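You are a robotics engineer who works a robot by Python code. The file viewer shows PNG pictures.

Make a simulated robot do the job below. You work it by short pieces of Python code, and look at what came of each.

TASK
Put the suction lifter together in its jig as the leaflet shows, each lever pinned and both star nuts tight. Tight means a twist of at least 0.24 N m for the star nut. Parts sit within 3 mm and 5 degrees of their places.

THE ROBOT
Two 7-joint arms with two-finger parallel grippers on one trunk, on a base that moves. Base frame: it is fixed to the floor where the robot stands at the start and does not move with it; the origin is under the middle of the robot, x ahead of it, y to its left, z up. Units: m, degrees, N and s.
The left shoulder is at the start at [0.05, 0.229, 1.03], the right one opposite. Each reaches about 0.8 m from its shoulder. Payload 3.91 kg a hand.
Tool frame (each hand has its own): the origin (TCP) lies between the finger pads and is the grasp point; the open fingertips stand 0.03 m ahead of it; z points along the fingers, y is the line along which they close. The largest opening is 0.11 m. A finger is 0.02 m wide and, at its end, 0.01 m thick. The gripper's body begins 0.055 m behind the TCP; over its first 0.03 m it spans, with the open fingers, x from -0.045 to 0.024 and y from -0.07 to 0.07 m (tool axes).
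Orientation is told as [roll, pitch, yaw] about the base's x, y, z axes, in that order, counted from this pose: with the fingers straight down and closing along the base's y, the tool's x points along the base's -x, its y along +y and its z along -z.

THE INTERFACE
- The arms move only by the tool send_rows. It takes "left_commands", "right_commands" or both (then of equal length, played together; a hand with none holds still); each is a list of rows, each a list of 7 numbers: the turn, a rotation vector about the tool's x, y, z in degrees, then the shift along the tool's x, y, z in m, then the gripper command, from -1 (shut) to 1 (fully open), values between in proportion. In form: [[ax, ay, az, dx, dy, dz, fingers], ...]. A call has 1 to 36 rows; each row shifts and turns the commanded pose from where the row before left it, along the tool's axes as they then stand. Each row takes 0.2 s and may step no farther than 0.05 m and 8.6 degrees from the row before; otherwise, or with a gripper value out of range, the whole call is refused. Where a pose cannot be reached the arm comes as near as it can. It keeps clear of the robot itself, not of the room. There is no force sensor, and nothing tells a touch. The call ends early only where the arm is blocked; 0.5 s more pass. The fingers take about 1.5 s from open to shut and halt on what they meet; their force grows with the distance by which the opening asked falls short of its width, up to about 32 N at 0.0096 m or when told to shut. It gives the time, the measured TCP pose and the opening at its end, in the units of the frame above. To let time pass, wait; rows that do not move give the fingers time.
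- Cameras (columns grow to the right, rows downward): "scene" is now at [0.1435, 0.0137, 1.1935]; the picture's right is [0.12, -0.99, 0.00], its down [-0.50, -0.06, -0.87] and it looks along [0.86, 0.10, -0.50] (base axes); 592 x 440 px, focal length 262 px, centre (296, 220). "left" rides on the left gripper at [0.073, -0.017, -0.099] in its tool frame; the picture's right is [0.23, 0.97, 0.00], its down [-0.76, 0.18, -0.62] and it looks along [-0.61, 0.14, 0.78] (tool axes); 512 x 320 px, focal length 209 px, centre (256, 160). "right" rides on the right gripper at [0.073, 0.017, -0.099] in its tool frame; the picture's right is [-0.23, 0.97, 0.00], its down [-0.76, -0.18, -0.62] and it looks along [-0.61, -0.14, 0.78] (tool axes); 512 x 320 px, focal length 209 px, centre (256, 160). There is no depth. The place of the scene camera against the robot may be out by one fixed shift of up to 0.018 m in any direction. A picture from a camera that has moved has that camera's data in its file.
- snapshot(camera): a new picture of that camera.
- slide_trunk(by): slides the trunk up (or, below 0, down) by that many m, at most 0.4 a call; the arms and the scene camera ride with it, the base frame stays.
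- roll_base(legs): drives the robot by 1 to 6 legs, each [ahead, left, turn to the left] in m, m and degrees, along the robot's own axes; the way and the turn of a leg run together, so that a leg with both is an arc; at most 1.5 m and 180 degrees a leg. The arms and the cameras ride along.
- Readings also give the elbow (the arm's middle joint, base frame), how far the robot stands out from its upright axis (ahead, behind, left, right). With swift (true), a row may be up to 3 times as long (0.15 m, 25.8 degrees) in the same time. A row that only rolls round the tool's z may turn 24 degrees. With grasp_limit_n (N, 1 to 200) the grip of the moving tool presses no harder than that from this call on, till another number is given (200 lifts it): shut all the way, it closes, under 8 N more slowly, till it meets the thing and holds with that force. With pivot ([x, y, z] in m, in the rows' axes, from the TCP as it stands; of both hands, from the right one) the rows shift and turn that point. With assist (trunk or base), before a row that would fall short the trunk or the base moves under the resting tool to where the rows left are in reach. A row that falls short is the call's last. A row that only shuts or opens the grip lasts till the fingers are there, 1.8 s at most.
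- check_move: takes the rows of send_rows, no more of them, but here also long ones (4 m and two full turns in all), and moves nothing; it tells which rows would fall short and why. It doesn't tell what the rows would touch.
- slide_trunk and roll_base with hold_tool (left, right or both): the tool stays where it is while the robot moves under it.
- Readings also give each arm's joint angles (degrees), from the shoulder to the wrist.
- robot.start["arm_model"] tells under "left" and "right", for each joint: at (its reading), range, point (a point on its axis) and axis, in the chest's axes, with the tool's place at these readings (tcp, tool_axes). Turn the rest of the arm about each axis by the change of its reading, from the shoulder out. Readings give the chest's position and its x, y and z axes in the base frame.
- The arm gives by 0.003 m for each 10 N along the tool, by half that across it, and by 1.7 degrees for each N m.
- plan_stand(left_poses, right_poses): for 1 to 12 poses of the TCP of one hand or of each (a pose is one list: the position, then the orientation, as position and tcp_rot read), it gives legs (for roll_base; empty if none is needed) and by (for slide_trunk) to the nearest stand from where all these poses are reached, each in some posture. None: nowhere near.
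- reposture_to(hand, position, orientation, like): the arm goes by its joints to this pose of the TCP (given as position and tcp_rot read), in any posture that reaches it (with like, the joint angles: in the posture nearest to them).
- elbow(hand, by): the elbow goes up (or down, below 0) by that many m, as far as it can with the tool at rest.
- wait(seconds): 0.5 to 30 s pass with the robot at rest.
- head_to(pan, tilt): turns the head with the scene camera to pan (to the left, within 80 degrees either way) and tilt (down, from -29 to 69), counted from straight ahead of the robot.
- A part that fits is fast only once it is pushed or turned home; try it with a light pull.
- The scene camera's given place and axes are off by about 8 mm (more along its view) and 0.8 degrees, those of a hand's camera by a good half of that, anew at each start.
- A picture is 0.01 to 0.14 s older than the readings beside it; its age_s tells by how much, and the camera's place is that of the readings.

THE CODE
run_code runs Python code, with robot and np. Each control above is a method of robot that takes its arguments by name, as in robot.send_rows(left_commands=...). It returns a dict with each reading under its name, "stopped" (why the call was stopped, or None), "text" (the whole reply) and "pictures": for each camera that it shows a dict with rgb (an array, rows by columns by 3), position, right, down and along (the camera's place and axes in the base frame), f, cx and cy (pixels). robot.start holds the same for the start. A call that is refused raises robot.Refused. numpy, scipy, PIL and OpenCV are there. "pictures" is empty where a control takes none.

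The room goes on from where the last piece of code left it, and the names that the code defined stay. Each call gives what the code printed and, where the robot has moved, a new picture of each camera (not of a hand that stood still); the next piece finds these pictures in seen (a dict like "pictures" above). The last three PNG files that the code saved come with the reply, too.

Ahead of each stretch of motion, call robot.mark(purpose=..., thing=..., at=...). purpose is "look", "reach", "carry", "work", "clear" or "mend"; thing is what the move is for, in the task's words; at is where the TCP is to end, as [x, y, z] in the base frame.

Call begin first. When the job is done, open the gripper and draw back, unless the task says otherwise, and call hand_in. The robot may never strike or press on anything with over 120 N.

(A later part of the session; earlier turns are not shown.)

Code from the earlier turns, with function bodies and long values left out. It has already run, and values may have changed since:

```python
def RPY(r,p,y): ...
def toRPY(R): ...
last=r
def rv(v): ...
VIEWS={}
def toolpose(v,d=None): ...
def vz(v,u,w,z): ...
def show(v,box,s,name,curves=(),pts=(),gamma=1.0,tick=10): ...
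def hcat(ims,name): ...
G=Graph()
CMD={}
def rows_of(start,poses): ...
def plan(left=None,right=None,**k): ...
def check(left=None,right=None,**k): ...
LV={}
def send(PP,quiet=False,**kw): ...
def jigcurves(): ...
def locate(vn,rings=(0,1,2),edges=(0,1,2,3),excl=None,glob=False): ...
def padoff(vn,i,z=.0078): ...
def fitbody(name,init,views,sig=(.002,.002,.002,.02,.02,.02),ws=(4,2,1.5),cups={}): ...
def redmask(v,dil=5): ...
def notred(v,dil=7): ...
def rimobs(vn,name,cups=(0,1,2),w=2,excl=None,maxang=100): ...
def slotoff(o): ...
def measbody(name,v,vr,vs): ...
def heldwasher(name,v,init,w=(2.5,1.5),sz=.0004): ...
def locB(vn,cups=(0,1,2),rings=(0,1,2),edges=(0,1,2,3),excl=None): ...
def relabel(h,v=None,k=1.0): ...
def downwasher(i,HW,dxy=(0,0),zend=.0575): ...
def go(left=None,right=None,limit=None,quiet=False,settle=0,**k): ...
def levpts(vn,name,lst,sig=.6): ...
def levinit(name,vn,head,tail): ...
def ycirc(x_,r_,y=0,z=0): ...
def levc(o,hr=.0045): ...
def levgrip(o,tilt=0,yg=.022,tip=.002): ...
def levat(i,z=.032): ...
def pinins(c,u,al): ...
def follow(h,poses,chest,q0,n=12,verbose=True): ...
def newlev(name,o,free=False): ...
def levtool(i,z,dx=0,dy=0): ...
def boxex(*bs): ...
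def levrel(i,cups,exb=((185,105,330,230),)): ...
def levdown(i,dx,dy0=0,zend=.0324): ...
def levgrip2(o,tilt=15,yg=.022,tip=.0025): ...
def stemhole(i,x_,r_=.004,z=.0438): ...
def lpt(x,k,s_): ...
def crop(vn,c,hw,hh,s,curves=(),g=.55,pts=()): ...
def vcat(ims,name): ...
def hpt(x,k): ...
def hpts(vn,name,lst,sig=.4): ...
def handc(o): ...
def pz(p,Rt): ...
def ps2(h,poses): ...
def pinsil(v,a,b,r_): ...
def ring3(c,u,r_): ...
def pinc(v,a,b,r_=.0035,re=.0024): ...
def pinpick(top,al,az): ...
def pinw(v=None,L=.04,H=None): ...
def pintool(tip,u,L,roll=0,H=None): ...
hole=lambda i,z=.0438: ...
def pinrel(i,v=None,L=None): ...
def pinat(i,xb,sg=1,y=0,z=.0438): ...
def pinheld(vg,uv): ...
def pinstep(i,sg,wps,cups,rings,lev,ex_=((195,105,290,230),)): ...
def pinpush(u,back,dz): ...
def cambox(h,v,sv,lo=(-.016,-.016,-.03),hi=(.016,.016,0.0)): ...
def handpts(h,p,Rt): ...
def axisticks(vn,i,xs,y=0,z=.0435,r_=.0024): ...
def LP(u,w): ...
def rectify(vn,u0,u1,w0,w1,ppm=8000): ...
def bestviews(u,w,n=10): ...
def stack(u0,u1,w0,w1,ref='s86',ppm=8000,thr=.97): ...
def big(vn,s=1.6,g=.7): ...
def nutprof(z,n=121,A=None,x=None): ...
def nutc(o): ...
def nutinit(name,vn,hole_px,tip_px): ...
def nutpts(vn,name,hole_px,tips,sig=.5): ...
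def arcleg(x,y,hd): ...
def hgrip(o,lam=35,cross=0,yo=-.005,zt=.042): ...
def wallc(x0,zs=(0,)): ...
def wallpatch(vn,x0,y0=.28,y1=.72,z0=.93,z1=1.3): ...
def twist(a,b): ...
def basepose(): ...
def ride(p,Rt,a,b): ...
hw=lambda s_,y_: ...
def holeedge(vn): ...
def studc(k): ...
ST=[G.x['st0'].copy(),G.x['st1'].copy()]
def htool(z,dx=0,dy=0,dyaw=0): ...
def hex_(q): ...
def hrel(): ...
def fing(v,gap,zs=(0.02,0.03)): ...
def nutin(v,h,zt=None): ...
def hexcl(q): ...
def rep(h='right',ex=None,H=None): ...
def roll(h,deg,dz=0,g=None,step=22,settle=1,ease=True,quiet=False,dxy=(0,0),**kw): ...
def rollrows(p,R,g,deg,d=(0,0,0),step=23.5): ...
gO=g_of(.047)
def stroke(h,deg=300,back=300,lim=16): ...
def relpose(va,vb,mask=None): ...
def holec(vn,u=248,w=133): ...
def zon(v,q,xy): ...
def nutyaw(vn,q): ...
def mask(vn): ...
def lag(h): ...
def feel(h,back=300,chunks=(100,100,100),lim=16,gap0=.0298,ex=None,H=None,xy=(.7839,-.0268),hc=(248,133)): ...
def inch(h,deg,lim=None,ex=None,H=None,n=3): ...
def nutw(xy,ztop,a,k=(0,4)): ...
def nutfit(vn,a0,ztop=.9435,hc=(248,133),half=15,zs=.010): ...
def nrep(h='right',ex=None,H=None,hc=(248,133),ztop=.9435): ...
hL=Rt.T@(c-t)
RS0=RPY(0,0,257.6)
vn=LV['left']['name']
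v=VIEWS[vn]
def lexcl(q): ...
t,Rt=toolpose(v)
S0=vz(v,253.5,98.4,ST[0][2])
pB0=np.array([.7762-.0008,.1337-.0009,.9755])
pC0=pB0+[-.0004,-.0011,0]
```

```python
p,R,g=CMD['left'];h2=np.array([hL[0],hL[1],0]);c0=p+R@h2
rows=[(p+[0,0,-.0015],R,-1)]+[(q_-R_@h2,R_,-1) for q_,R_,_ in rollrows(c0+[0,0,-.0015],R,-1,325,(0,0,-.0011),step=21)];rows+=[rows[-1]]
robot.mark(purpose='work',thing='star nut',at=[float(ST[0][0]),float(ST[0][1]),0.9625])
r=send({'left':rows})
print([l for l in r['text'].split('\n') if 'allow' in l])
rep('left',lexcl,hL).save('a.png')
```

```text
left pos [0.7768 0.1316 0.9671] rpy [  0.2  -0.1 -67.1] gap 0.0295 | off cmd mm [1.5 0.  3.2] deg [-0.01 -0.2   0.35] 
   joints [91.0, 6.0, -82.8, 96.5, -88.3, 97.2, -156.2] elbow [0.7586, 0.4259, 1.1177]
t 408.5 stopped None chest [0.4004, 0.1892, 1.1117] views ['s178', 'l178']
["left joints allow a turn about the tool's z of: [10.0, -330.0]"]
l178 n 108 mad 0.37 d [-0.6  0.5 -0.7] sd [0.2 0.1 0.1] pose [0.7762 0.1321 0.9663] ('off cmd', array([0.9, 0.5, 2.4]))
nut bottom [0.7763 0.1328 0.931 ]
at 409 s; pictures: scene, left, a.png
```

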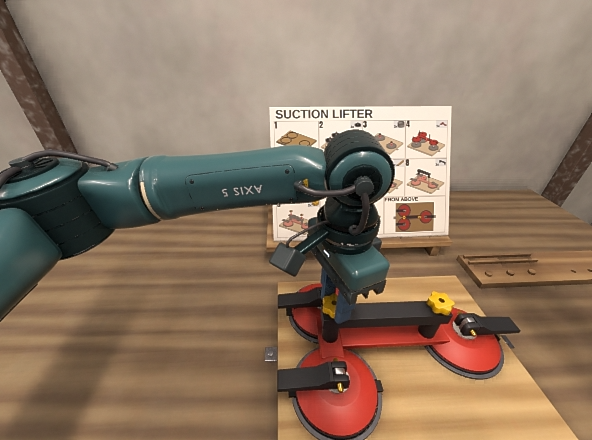

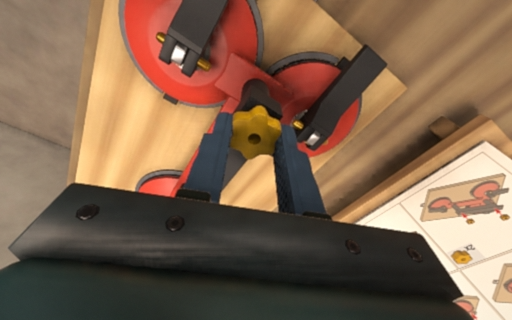

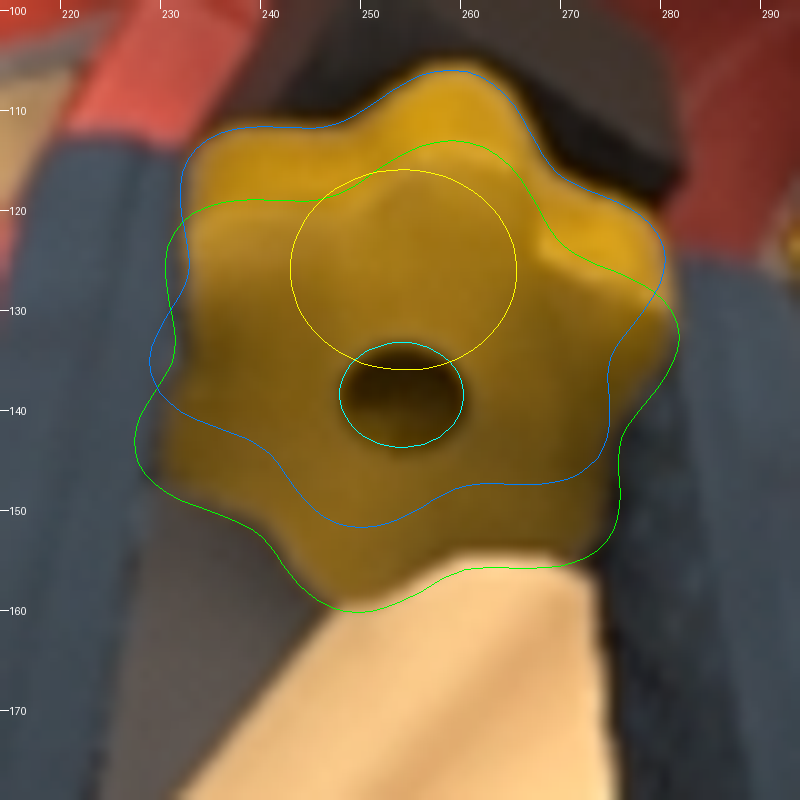

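```python
p,R,g=CMD['left'];pc=np.array([.7754,.1323,.9660])
rows=[(pc,R,-1),(pc,R,gO)]+rollrows(pc,R,gO,-300);rows+=[rows[-1]]
r=send({'left':rows})
hL0=np.array([0,0,hL[2]])
im=rep('left',lexcl,hL0);vn=LV['left']['name'];v=VIEWS[vn];t,Rt=toolpose(v)
q,n=holec(vn,254,139);print(q,zon(v,q,np.array([.7763,.1331])),'in tool',Rt.T@(vz(v,q[0],q[1],.947)-t))
print(nutfit(vn,toRPY(Rt)[2],.947,(254,139))[0],toRPY(Rt));im.save('a.png')
```

```text
left pos [0.7769 0.1317 0.9675] rpy [   0.2   -0.1 -127.1] gap 0.0473 | off cmd mm [ 1.5 -0.6  1.5] deg [-0.18 -0.14  0.32] 
   joints [95.9, 6.6, -87.8, 96.6, -83.8, 92.1, 143.3] elbow [0.7607, 0.4306, 1.1424]
t 412.3 stopped None chest [0.4005, 0.189, 1.1117] views ['s179', 'l179']
l179 n 120 mad 0.41 d [ 0.2  1.3 -1. ] sd [0.2 0.1 0.1] pose [0.7771 0.133  0.9665] ('off cmd', array([1.7, 0.7, 0.5]))
nut bottom [0.7771 0.1329 0.9312]
[252.5034 139.1804] (np.float64(0.9468), np.float64(5.993078260997101e-05)) in tool [-0.0002 -0.0008  0.0195]
-126.97063244956938 [   0.1512   -0.1519 -127.0772]
at 412 s; pictures: scene, left, a.png
```

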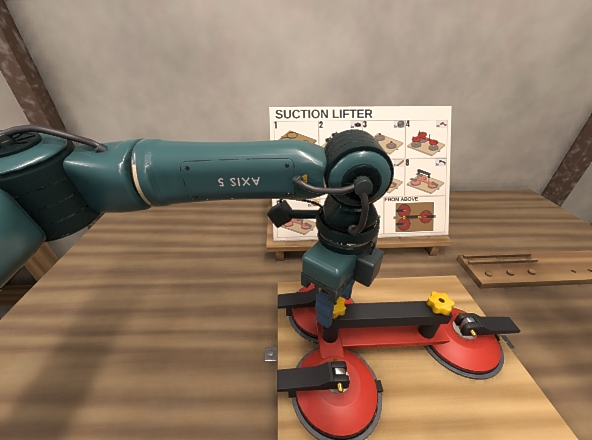

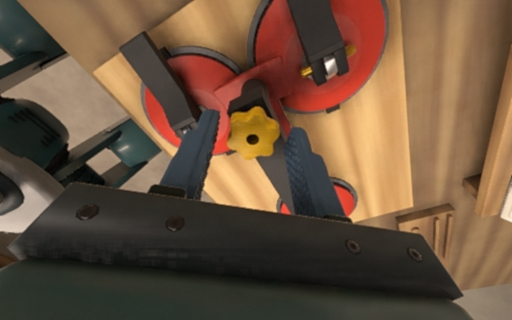

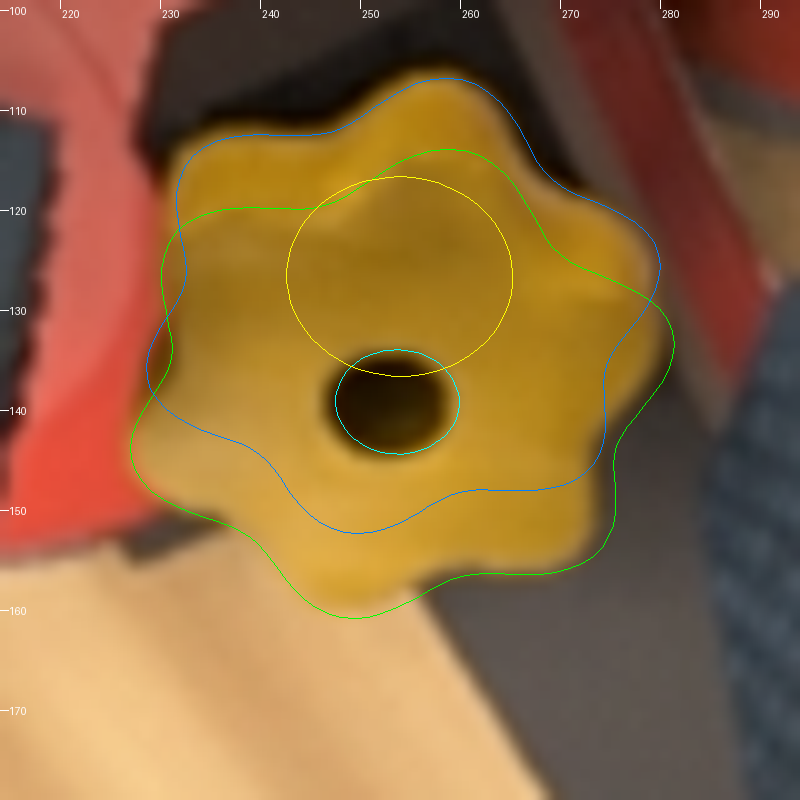

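```python
p,R,g=CMD['left'];p=p+[-.0007,0,0]
rows=[(p,R,gO),(p,R,-1)]+rollrows(p,R,-1,300,(0,0,-.00104));rows+=[rows[-1]]
def lrep():
    rep('left',lexcl,hL0);vn=LV['left']['name'];v=VIEWS[vn];hy=toRPY(toolpose(v)[1])[2]
    q,n=holec(vn,254,139);z,d=zon(v,q,np.array([.7763,.1331]));a_,c_,n,m=nutfit(vn,hy+8,z,(254,139))
    print('   top z %.4f hand %.2f lag %.2f nut %.1f (rel %.1f)'%(z,hy,lag('left'),a_,a_-hy),'gap',last['left_finger_gap'])
    return show(vn,(219,101,289,166),7,None,nutw(c_,c_[2],a_),gamma=.6)
r=send({'left':rows},grasp_limit_n=16);ims=[lrep()]
gap0=r['left_finger_gap']
if gap0<.0303 and lag('left')<.7:
    r=stroke('left');ims.append(lrep())
hcat(ims,'a.png')
```

```text
left pos [0.7766 0.1325 0.9654] rpy [  0.2  -0.3 -67.2] gap 0.0296 | off cmd mm [1.9 0.2 0.4] deg [-0.21 -0.31  0.19] 
   joints [90.9, 6.2, -82.8, 96.8, -88.4, 97.0, -156.3] elbow [0.7622, 0.4317, 1.1169]
t 416.9 stopped None chest [0.4008, 0.1889, 1.1117] views ['s180', 'l180']
l180 n 109 mad 0.40 d [-0.6 -0.   0.1] sd [0.2 0.1 0.1] pose [0.776  0.1324 0.9655] ('off cmd', array([1.3, 0.1, 0.5]))
nut bottom [0.7763 0.1324 0.9302]
   top z 0.9464 hand -67.25 lag 0.15 nut -66.0 (rel 1.3) gap 0.0296
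left pos [0.7758 0.1311 0.9644] rpy [  0.   -0.3 -67.1] gap 0.0296 | off cmd mm [ 1.1 -1.2  0.4] deg [-0.23 -0.11  0.28] 
   joints [90.8, 6.3, -82.9, 96.9, -88.5, 96.8, -156.1] elbow [0.7622, 0.4317, 1.1169]
t 425.2 stopped None chest [0.4008, 0.1889, 1.1117] views ['s181', 'l181']
l181 n 109 mad 0.41 d [ 0.3  1.3 -0.4] sd [0.2 0.1 0.1] pose [0.7761 0.1324 0.9639] ('off cmd', array([1.4, 0.1, 0. ]))
nut bottom [0.7763 0.1323 0.9286]
   top z 0.9457 hand -67.03 lag 0.37 nut -65.6 (rel 1.4) gap 0.0296
at 425 s; pictures: scene, left, a.png
```

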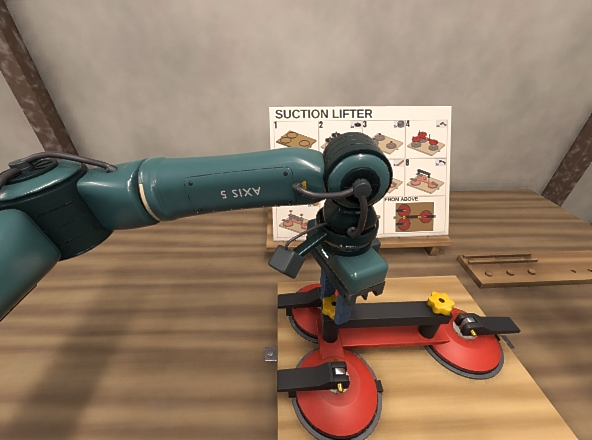

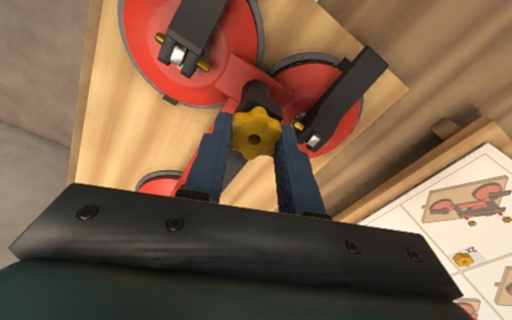

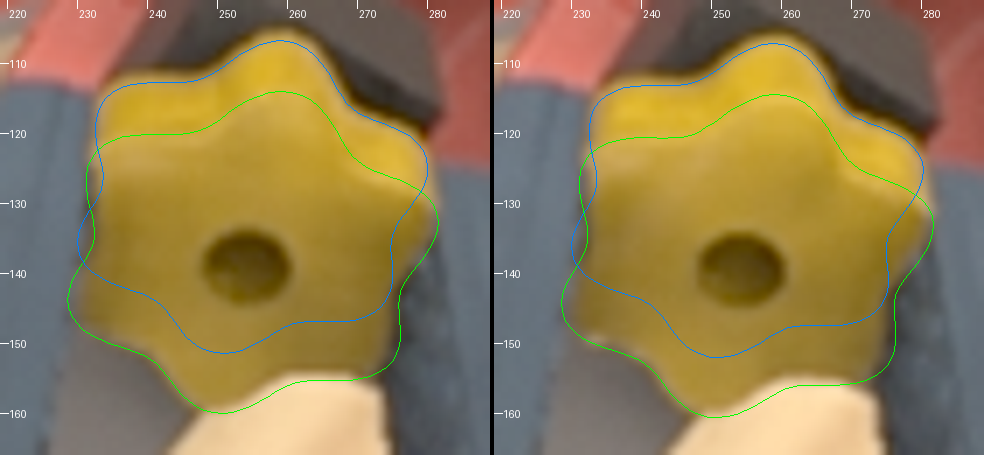

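```python
r=stroke('left');lrep().save('a.png')
```

```text
left pos [0.7764 0.1313 0.9632] rpy [  0.2  -0.2 -67.3] gap 0.0296 | off cmd mm [ 1.7 -1.   0.4] deg [-0.08 -0.24  0.07] 
   joints [90.8, 6.2, -83.1, 96.8, -88.5, 96.6, -156.4] elbow [0.7622, 0.4317, 1.1169]
t 433.4 stopped None chest [0.4007, 0.189, 1.1118] views ['s182', 'l182']
l182 n 111 mad 0.39 d [-0.5  0.9 -0.1] sd [0.2 0.1 0.1] pose [0.7759 0.1322 0.9631] ('off cmd', array([ 1.2, -0.1,  0.2]))
nut bottom [0.7761 0.1322 0.9278]
   top z 0.9447 hand -67.23 lag 0.17 nut -66.2 (rel 1.0) gap 0.0296
at 433 s; pictures: scene, a.png
```

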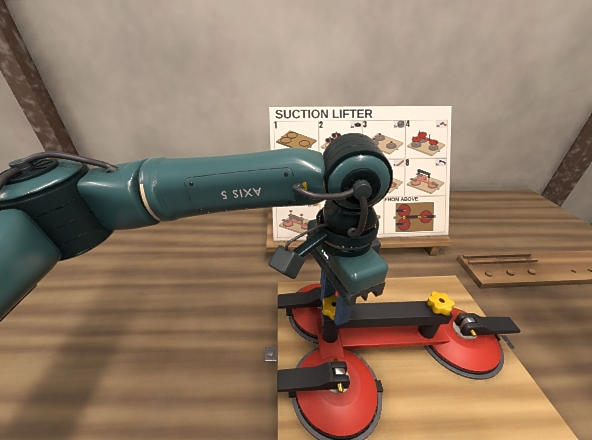

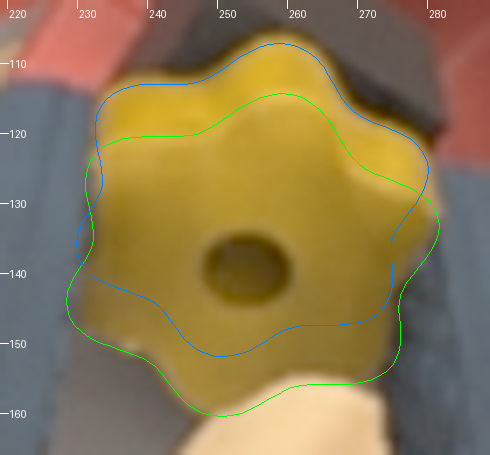

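```python
def feelL(chunks,back=300,lim=200):
    ims=[];h='left'
    for i,deg in enumerate(chunks):
        p,R,g=CMD[h];rows=[]
        if i==0 and back:
            rows=[(p,R,gO)]+rollrows(p,R,gO,-back);p,R,_=rows[-1];rows+=[(p,R,gO),(p,R,-1)]
        rows+=rollrows(p,R,-1,deg,(0,0,-.00125*deg/360),step=20);rows+=[rows[-1]]
        r=send({h:rows},grasp_limit_n=lim);ims.append(lrep().resize((350,325)))
        if r[h+'_finger_gap']>.0298 or lag(h)>.6: print('resists');break
    hcat(ims,'a.png');return r
r=feelL((60,60,60,60,60))
```

```text
left pos [0.7755 0.1329 0.9626] rpy [  0.   -0.2 172.7] gap 0.0295 | off cmd mm [ 0.8  0.6 -0.1] deg [-0.02  0.23  0.09] 
   joints [93.6, 6.6, -86.2, 96.9, -85.7, 93.8, 83.6] elbow [0.7599, 0.4344, 1.1355]
t 438.9 stopped None chest [0.4006, 0.1894, 1.1117] views ['s183', 'l183']
l183 n 78 mad 0.41 d [ 1.   0.9 -0.5] sd [0.1 0.1 0.2] pose [0.7765 0.1338 0.9621] ('off cmd', array([ 1.8,  1.5, -0.5]))
nut bottom [0.7764 0.1338 0.9268]
   top z 0.9435 hand 172.81 lag 0.21 nut 171.6 (rel -1.3) gap 0.0295
left pos [0.7764 0.1342 0.9619] rpy [  0.   -0.2 112.8] gap 0.0295 | off cmd mm [ 1.7  1.9 -0.5] deg [0.16 0.08 0.16] 
   joints [92.6, 6.5, -85.2, 96.9, -86.7, 94.9, 23.6] elbow [0.7612, 0.4305, 1.1278]
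t 440.1 stopped None chest [0.4006, 0.1894, 1.1117] views ['s184', 'l184']
l184 n 71 mad 0.49 d [ 0.1 -0.7  0.1] sd [0.2 0.2 0.1] pose [0.7765 0.1336 0.962 ] ('off cmd', array([ 1.8,  1.3, -0.5]))
nut bottom [0.7764 0.1337 0.9267]
   top z 0.9448 hand 112.73 lag 0.13 nut 113.0 (rel 0.3) gap 0.0295
left pos [0.7765 0.1339 0.9621] rpy [ 0.  -0.2 52.6] gap 0.0295 | off cmd mm [ 1.8  1.6 -0.2] deg [ 0.14 -0.09  0.02] 
   joints [91.8, 6.4, -84.4, 96.8, -87.6, 95.7, -36.6] elbow [0.7606, 0.4321, 1.1222]
t 441.6 stopped None chest [0.4008, 0.1895, 1.1117] views ['s185', 'l185']
l185 n 74 mad 0.35 d [ 0.1 -0.3 -0.1] sd [0.2 0.2 0.1] pose [0.7766 0.1336 0.9619] ('off cmd', array([ 1.9,  1.3, -0.3]))
nut bottom [0.7767 0.1337 0.9266]
   top z 0.9456 hand 52.61 lag 0.01 nut 54.0 (rel 1.4) gap 0.0295
left pos [0.7763 0.1325 0.9621] rpy [ 0.  -0.2 -6.8] gap 0.0295 | off cmd mm [1.6 0.2 0.1] deg [ 0.01 -0.23  0.55] 
   joints [91.2, 6.4, -83.8, 96.9, -88.2, 96.2, -95.9] elbow [0.7613, 0.4315, 1.1173]
t 442.8 stopped None chest [0.4009, 0.1891, 1.1117] views ['s186', 'l186']
l186 n 66 mad 0.36 d [-0.1  0.7 -0.3] sd [0.2 0.2 0.2] pose [0.7762 0.1332 0.9619] ('off cmd', array([ 1.5,  0.9, -0.2]))
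nut bottom [0.7764 0.1331 0.9266]
   top z 0.9447 hand -6.94 lag 0.46 nut -5.0 (rel 2.0) gap 0.0295
left pos [0.776  0.132  0.9617] rpy [  0.1  -0.2 -66.4] gap 0.0295 | off cmd mm [ 1.3 -0.3 -0.1] deg [-0.17 -0.17  1.  ] 
   joints [90.8, 6.3, -83.3, 97.0, -88.6, 96.4, -155.4] elbow [0.7593, 0.4313, 1.1184]
t 444.2 stopped None chest [0.4008, 0.1889, 1.1117] views ['s187', 'l187']
l187 n 110 mad 0.40 d [-0.3  0.5 -0.3] sd [0.2 0.1 0.1] pose [0.7758 0.1325 0.9614] ('off cmd', array([ 1.1,  0.2, -0.4]))
nut bottom [0.776  0.1325 0.9261]
   top z 0.9438 hand -66.31 lag 1.09 nut -65.4 (rel 0.9) gap 0.0295
resists
at 444 s; pictures: scene, a.png
```

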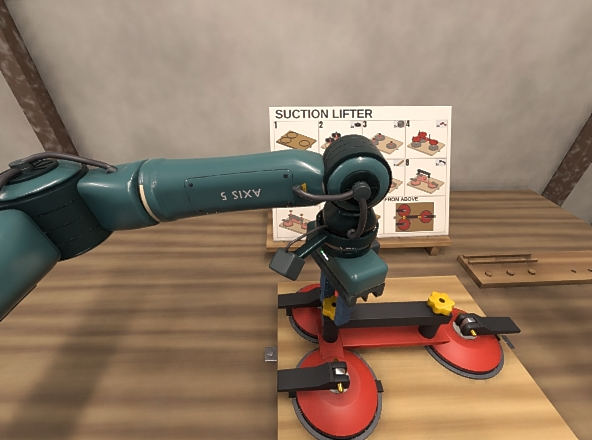

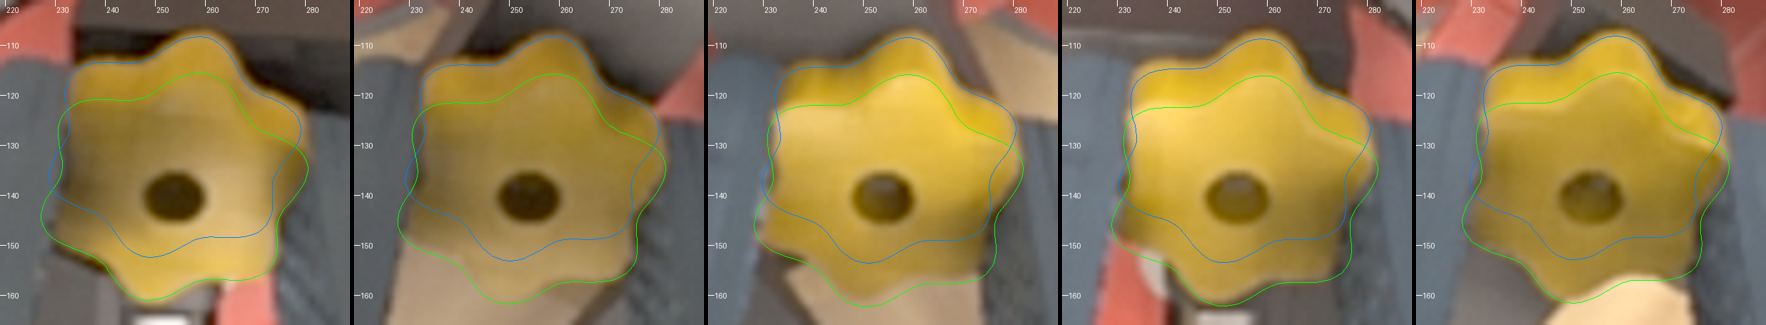

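```python
p,R,g=CMD['left']
r=send({'left':[(p,R@rv(np.radians([0,0,a])),-1) for a in(6,12,12,12)]})
lrep().save('a.png')
```

```text
left pos [0.7763 0.1319 0.9614] rpy [  0.1  -0.2 -78.7] gap 0.0295 | off cmd mm [ 1.6 -0.4 -0.4] deg [-0.17 -0.14  0.72] 
   joints [90.7, 6.3, -83.2, 97.0, -88.6, 96.5, -167.7] elbow [0.7593, 0.4313, 1.1184]
t 445.1 stopped None chest [0.4009, 0.189, 1.1117] views ['s188', 'l188']
l188 n 107 mad 0.57 d [-0.6  0.7  0.2] sd [0.2 0.1 0.1] pose [0.7757 0.1326 0.9616] ('off cmd', array([ 1. ,  0.3, -0.3]))
nut bottom [0.7759 0.1326 0.9263]
   top z 0.9441 hand -78.71 lag 0.69 nut -77.7 (rel 1.0) gap 0.0295
at 445 s; pictures: scene, left, a.png
```

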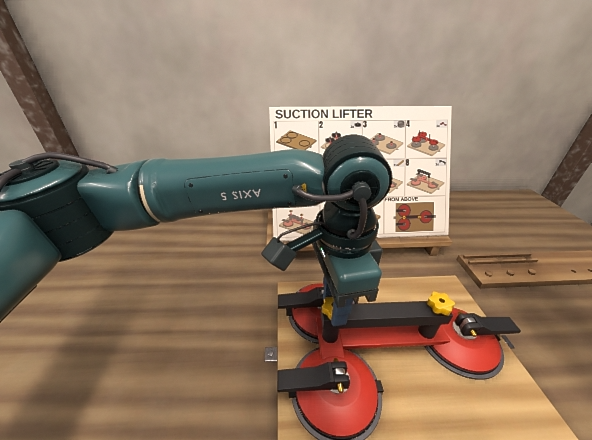

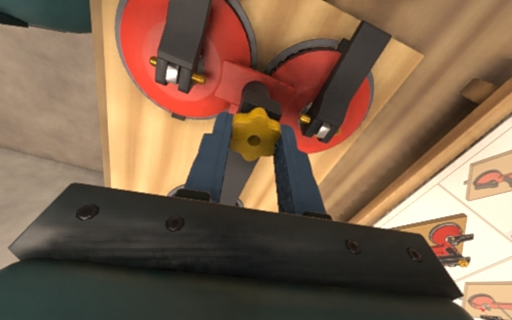

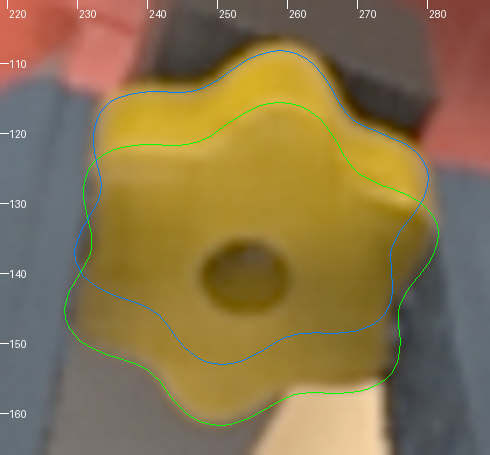

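```python
r=feelL((50,),back=60)
```

```text
left pos [0.7766 0.1324 0.9616] rpy [  0.1   0.  -67.4] gap 0.0295 | off cmd mm [ 1.9  0.1 -0. ] deg [ 0.09 -0.11  1.97] 
   joints [90.8, 6.3, -83.5, 96.9, -88.5, 96.5, -156.5] elbow [0.7608, 0.4335, 1.1162]
t 448.7 stopped None chest [0.4005, 0.1893, 1.1117] views ['s189', 'l189']
l189 n 109 mad 0.41 d [-1.1  0.9 -0.6] sd [0.2 0.1 0.1] pose [0.7755 0.1333 0.961 ] ('off cmd', array([ 0.8,  1. , -0.6]))
nut bottom [0.7757 0.1334 0.9257]
   top z 0.9440 hand -67.36 lag 2.04 nut -65.9 (rel 1.5) gap 0.0295
resists
at 449 s; pictures: scene, left, a.png
```

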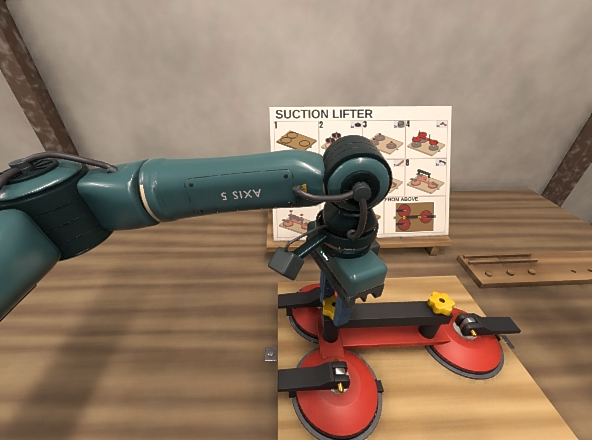

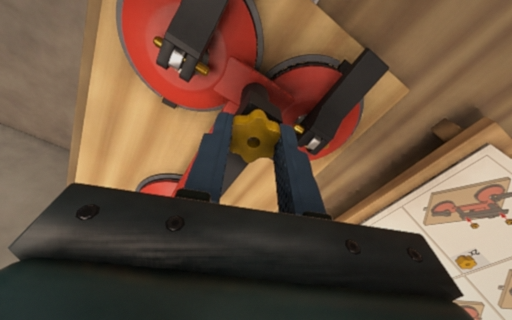

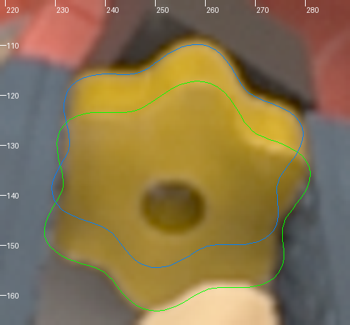

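```python
p,R,g=CMD['left']
pE=np.array([.74,.40,1.03])
robot.mark(purpose='clear',thing='star nut',at=[float(x) for x in pE])
R2=RPY(0,0,-75)
r=send({'left':[(p,R,gO),(p+[0,0,.008],R,gO),(p+[0,0,.025],R,gO),(p+[0,0,.045],R,gO),(p+[0,.005,.06],R,gO)]})
check(left=[(pE,R2,gO)])
```

```text
left pos [0.7765 0.1381 1.0222] rpy [  0.2  -0.  -69.1] gap 0.0465 | off cmd mm [1.8 0.8 0.5] deg [ 0.02 -0.16  0.29] 
   joints [96.3, 6.1, -78.2, 95.0, -82.6, 101.8, -158.6] elbow [0.758, 0.4318, 1.15]
t 450.4 stopped None chest [0.4006, 0.189, 1.1117] views ['s190', 'l190']
9 rows: left hand would fall short: row 8, 9 (row 8: joint 6, 7 at its end (1 is at the shoulder); short by 0.033 m and 1.0 degrees; another posture of the arm reaches the last pose; with assist the robot looks for a place from which the rows are in reach)
at 450 s; pictures: scene, left
```

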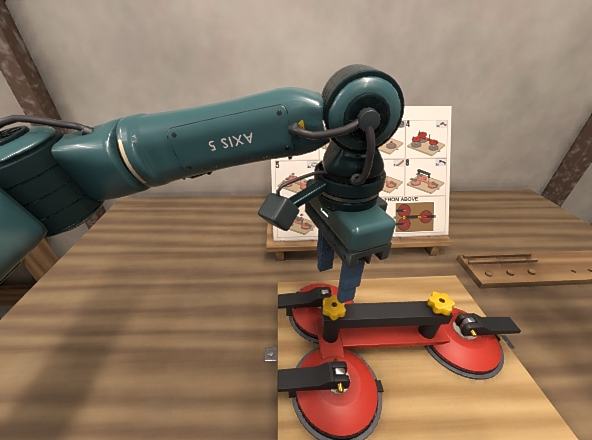

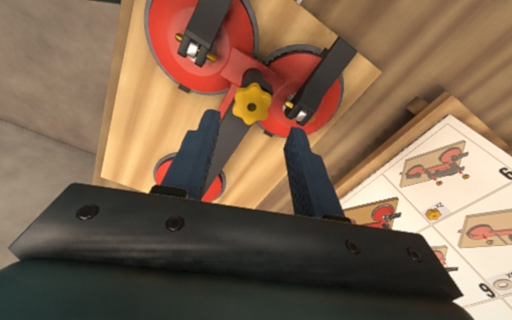

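```python
pE=np.array([.75,.37,1.02]);R2=RPY(0,0,-25)
rr=robot.check_move(left_commands=rows_of(CMD['left'],plan(left=[(pE,R2,gO)])['left']));print(rr['text'])
if 'every row' in rr['text']:
    robot.mark(purpose='clear',thing='star nut',at=[float(x) for x in pE])
    r=go(left=[(pE,R2,gO)],settle=1)
    sn=LV['scene']['name']
    show(sn,(260,265,540,440),5,'a.png',gamma=.65)
    show(sn,(265,100,455,250),7,'b.png',gamma=1)
```

```text
every row is in reach
left pos [0.7504 0.3702 1.0193] rpy [ -0.1  -0.1 -24.9] gap 0.0465 | off cmd mm [ 0.4  0.2 -0.7] deg [-0.15 -0.01  0.07] 
   joints [98.0, 51.8, -78.6, 124.8, -75.6, 101.4, -129.8] elbow [0.6578, 0.6488, 1.1454]
t 452.7 stopped None chest [0.4001, 0.1888, 1.112] views ['s191', 'l191']
at 453 s; pictures: scene, left, a.png, b.png
```

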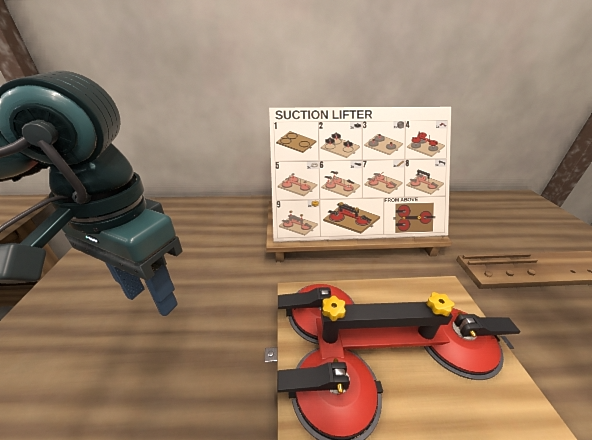

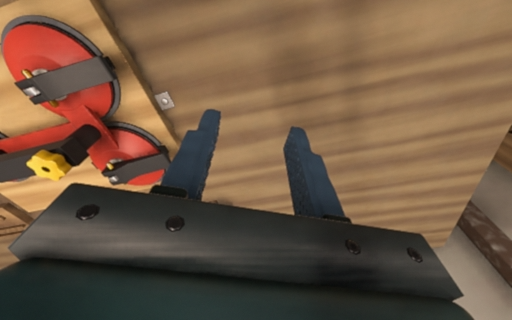

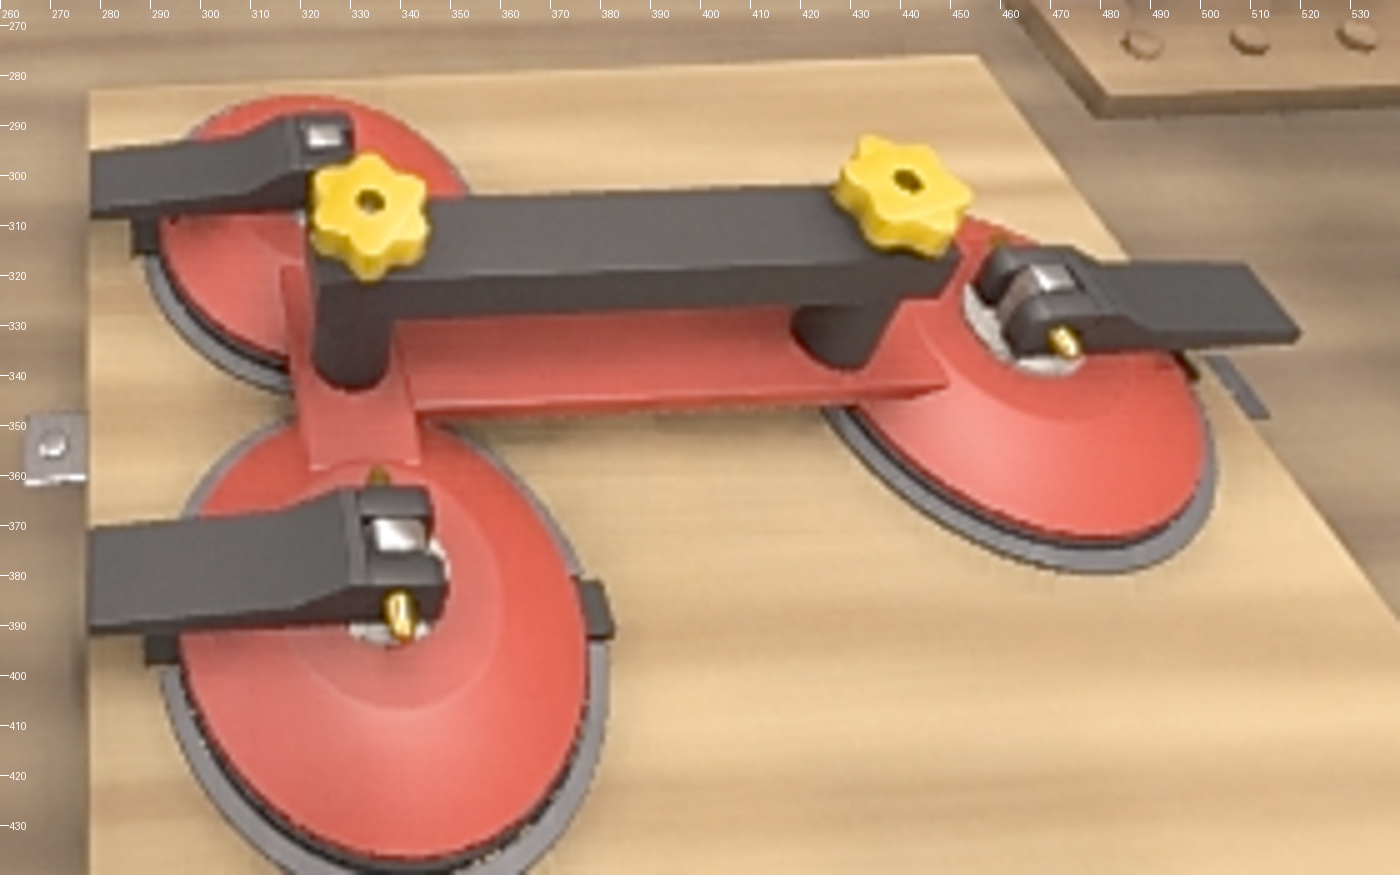

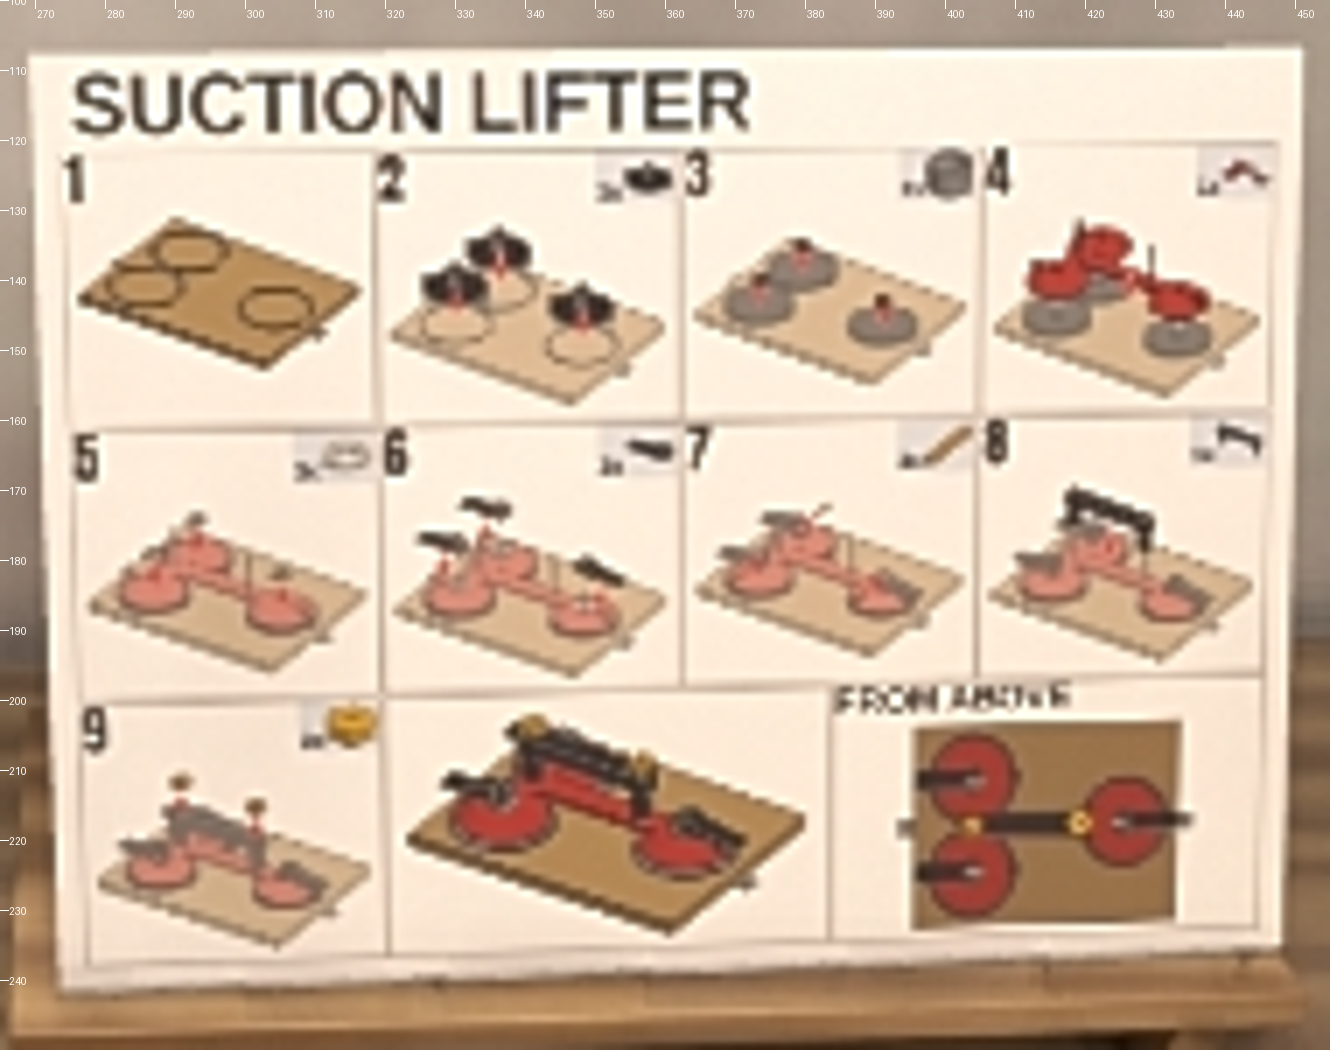

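```python
sn='s191';locate(sn,rings=(0,1,2),excl=lambda q,v=VIEWS[sn]:notred(v,3)(q))
locB('l190',excl=lambda q:(q[:,1]>183+(q[:,0]-70)*0.145-10)|((q[:,0]>150)&(q[:,0]<350)&(q[:,1]>105)))
v=VIEWS[sn]
def zon2(v,q,xy):
    zs=np.linspace(.93,.96,301);P=np.array([vz(v,q[0],q[1],z) for z in zs]);d=np.linalg.norm(P[:,:2]-xy,axis=1);return zs[d.argmin()],d.min()
print('left nut top',zon2(v,(334.1,305.3),np.array([.7763,.1333])),'right nut top',zon2(v,(441.6,301.2),np.array([.7838,-.0264])))
lv=levc(G.x['LJ0'])+levc(G.x['LJ1'])+levc(G.x['LJ2'])
a=show('l190',(150,10,370,150),5,None,lv,gamma=.6);a.save('a.png')
b=show('l191',(0,40,180,200),6,None,gamma=.55);b.save('b.png')
A=VIEWS['s153']['rgb'];B=VIEWS['s191']['rgb']
hcat([show('s153',(265,275,525,420),3.2,None,gamma=.65),show('s191',(265,275,525,420),3.2,None,gamma=.65)],'c.png')
```

```text
s191 n 194 mad 0.40 d [-0.   0.8 -0.6] sd [0.4 0.4 0.4] pose [0.5409 0.189  1.2656] 
l190 n 112 mad 0.39 d [-0.9 -0.6 -0.8] sd [0.2 0.2 0.2] pose [0.7757 0.1375 1.0214] ('off cmd', array([ 1. ,  0.2, -0.2]))
left nut top (np.float64(0.9441), np.float64(0.00033938935239177386)) right nut top (np.float64(0.9440000000000001), np.float64(0.00039267107253522884))
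at 453 s; pictures: a.png, b.png, c.png
```

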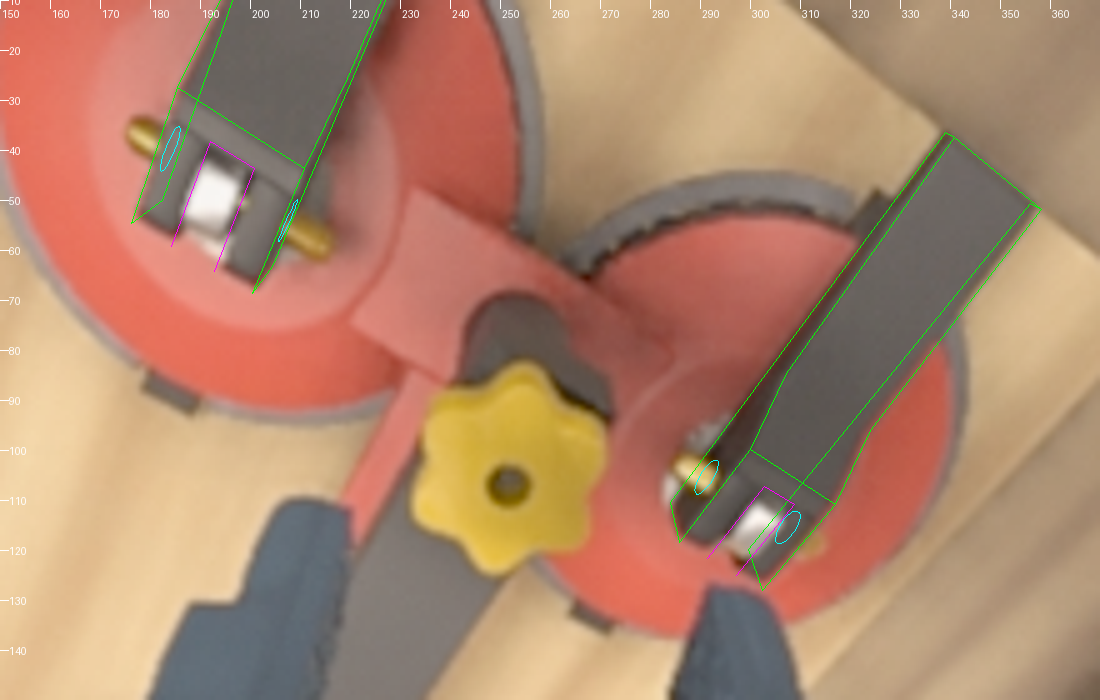

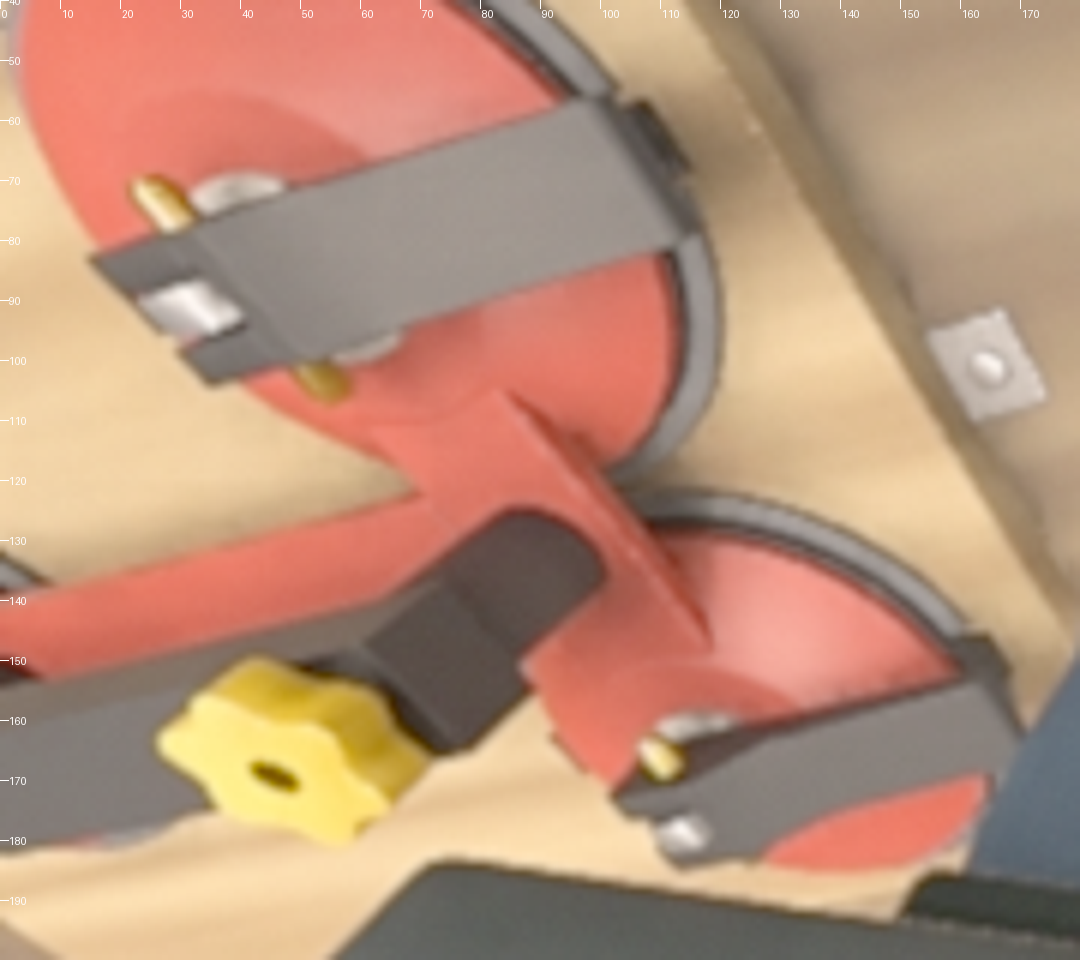

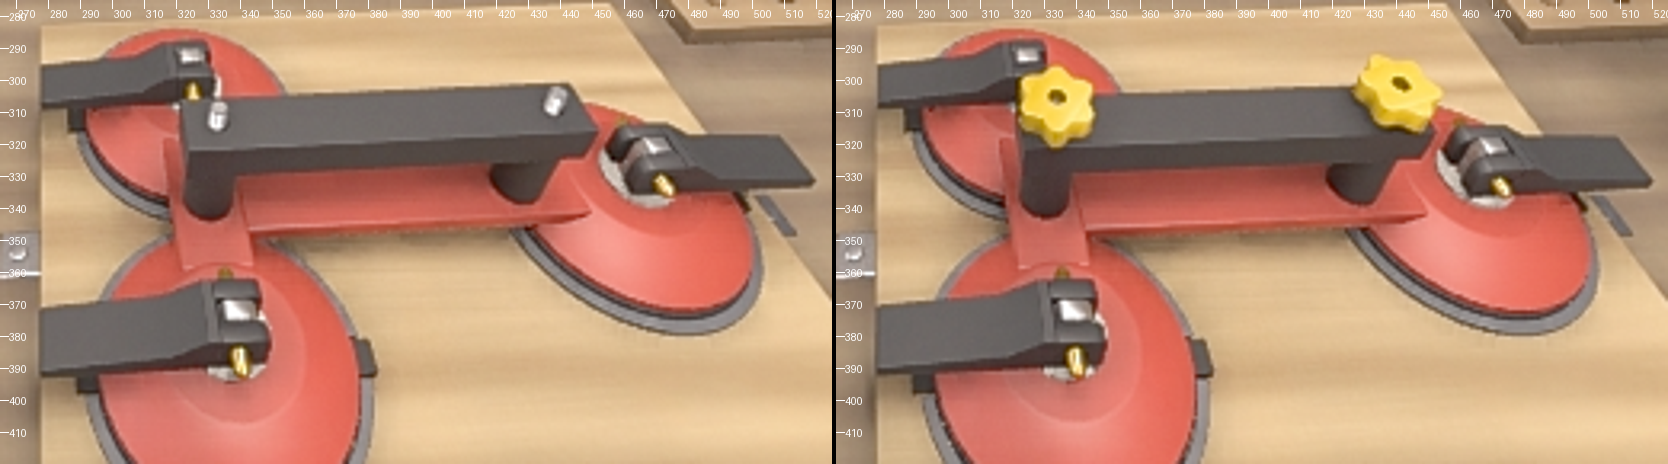

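Request:
hand_in()

```text
Handed in.
```

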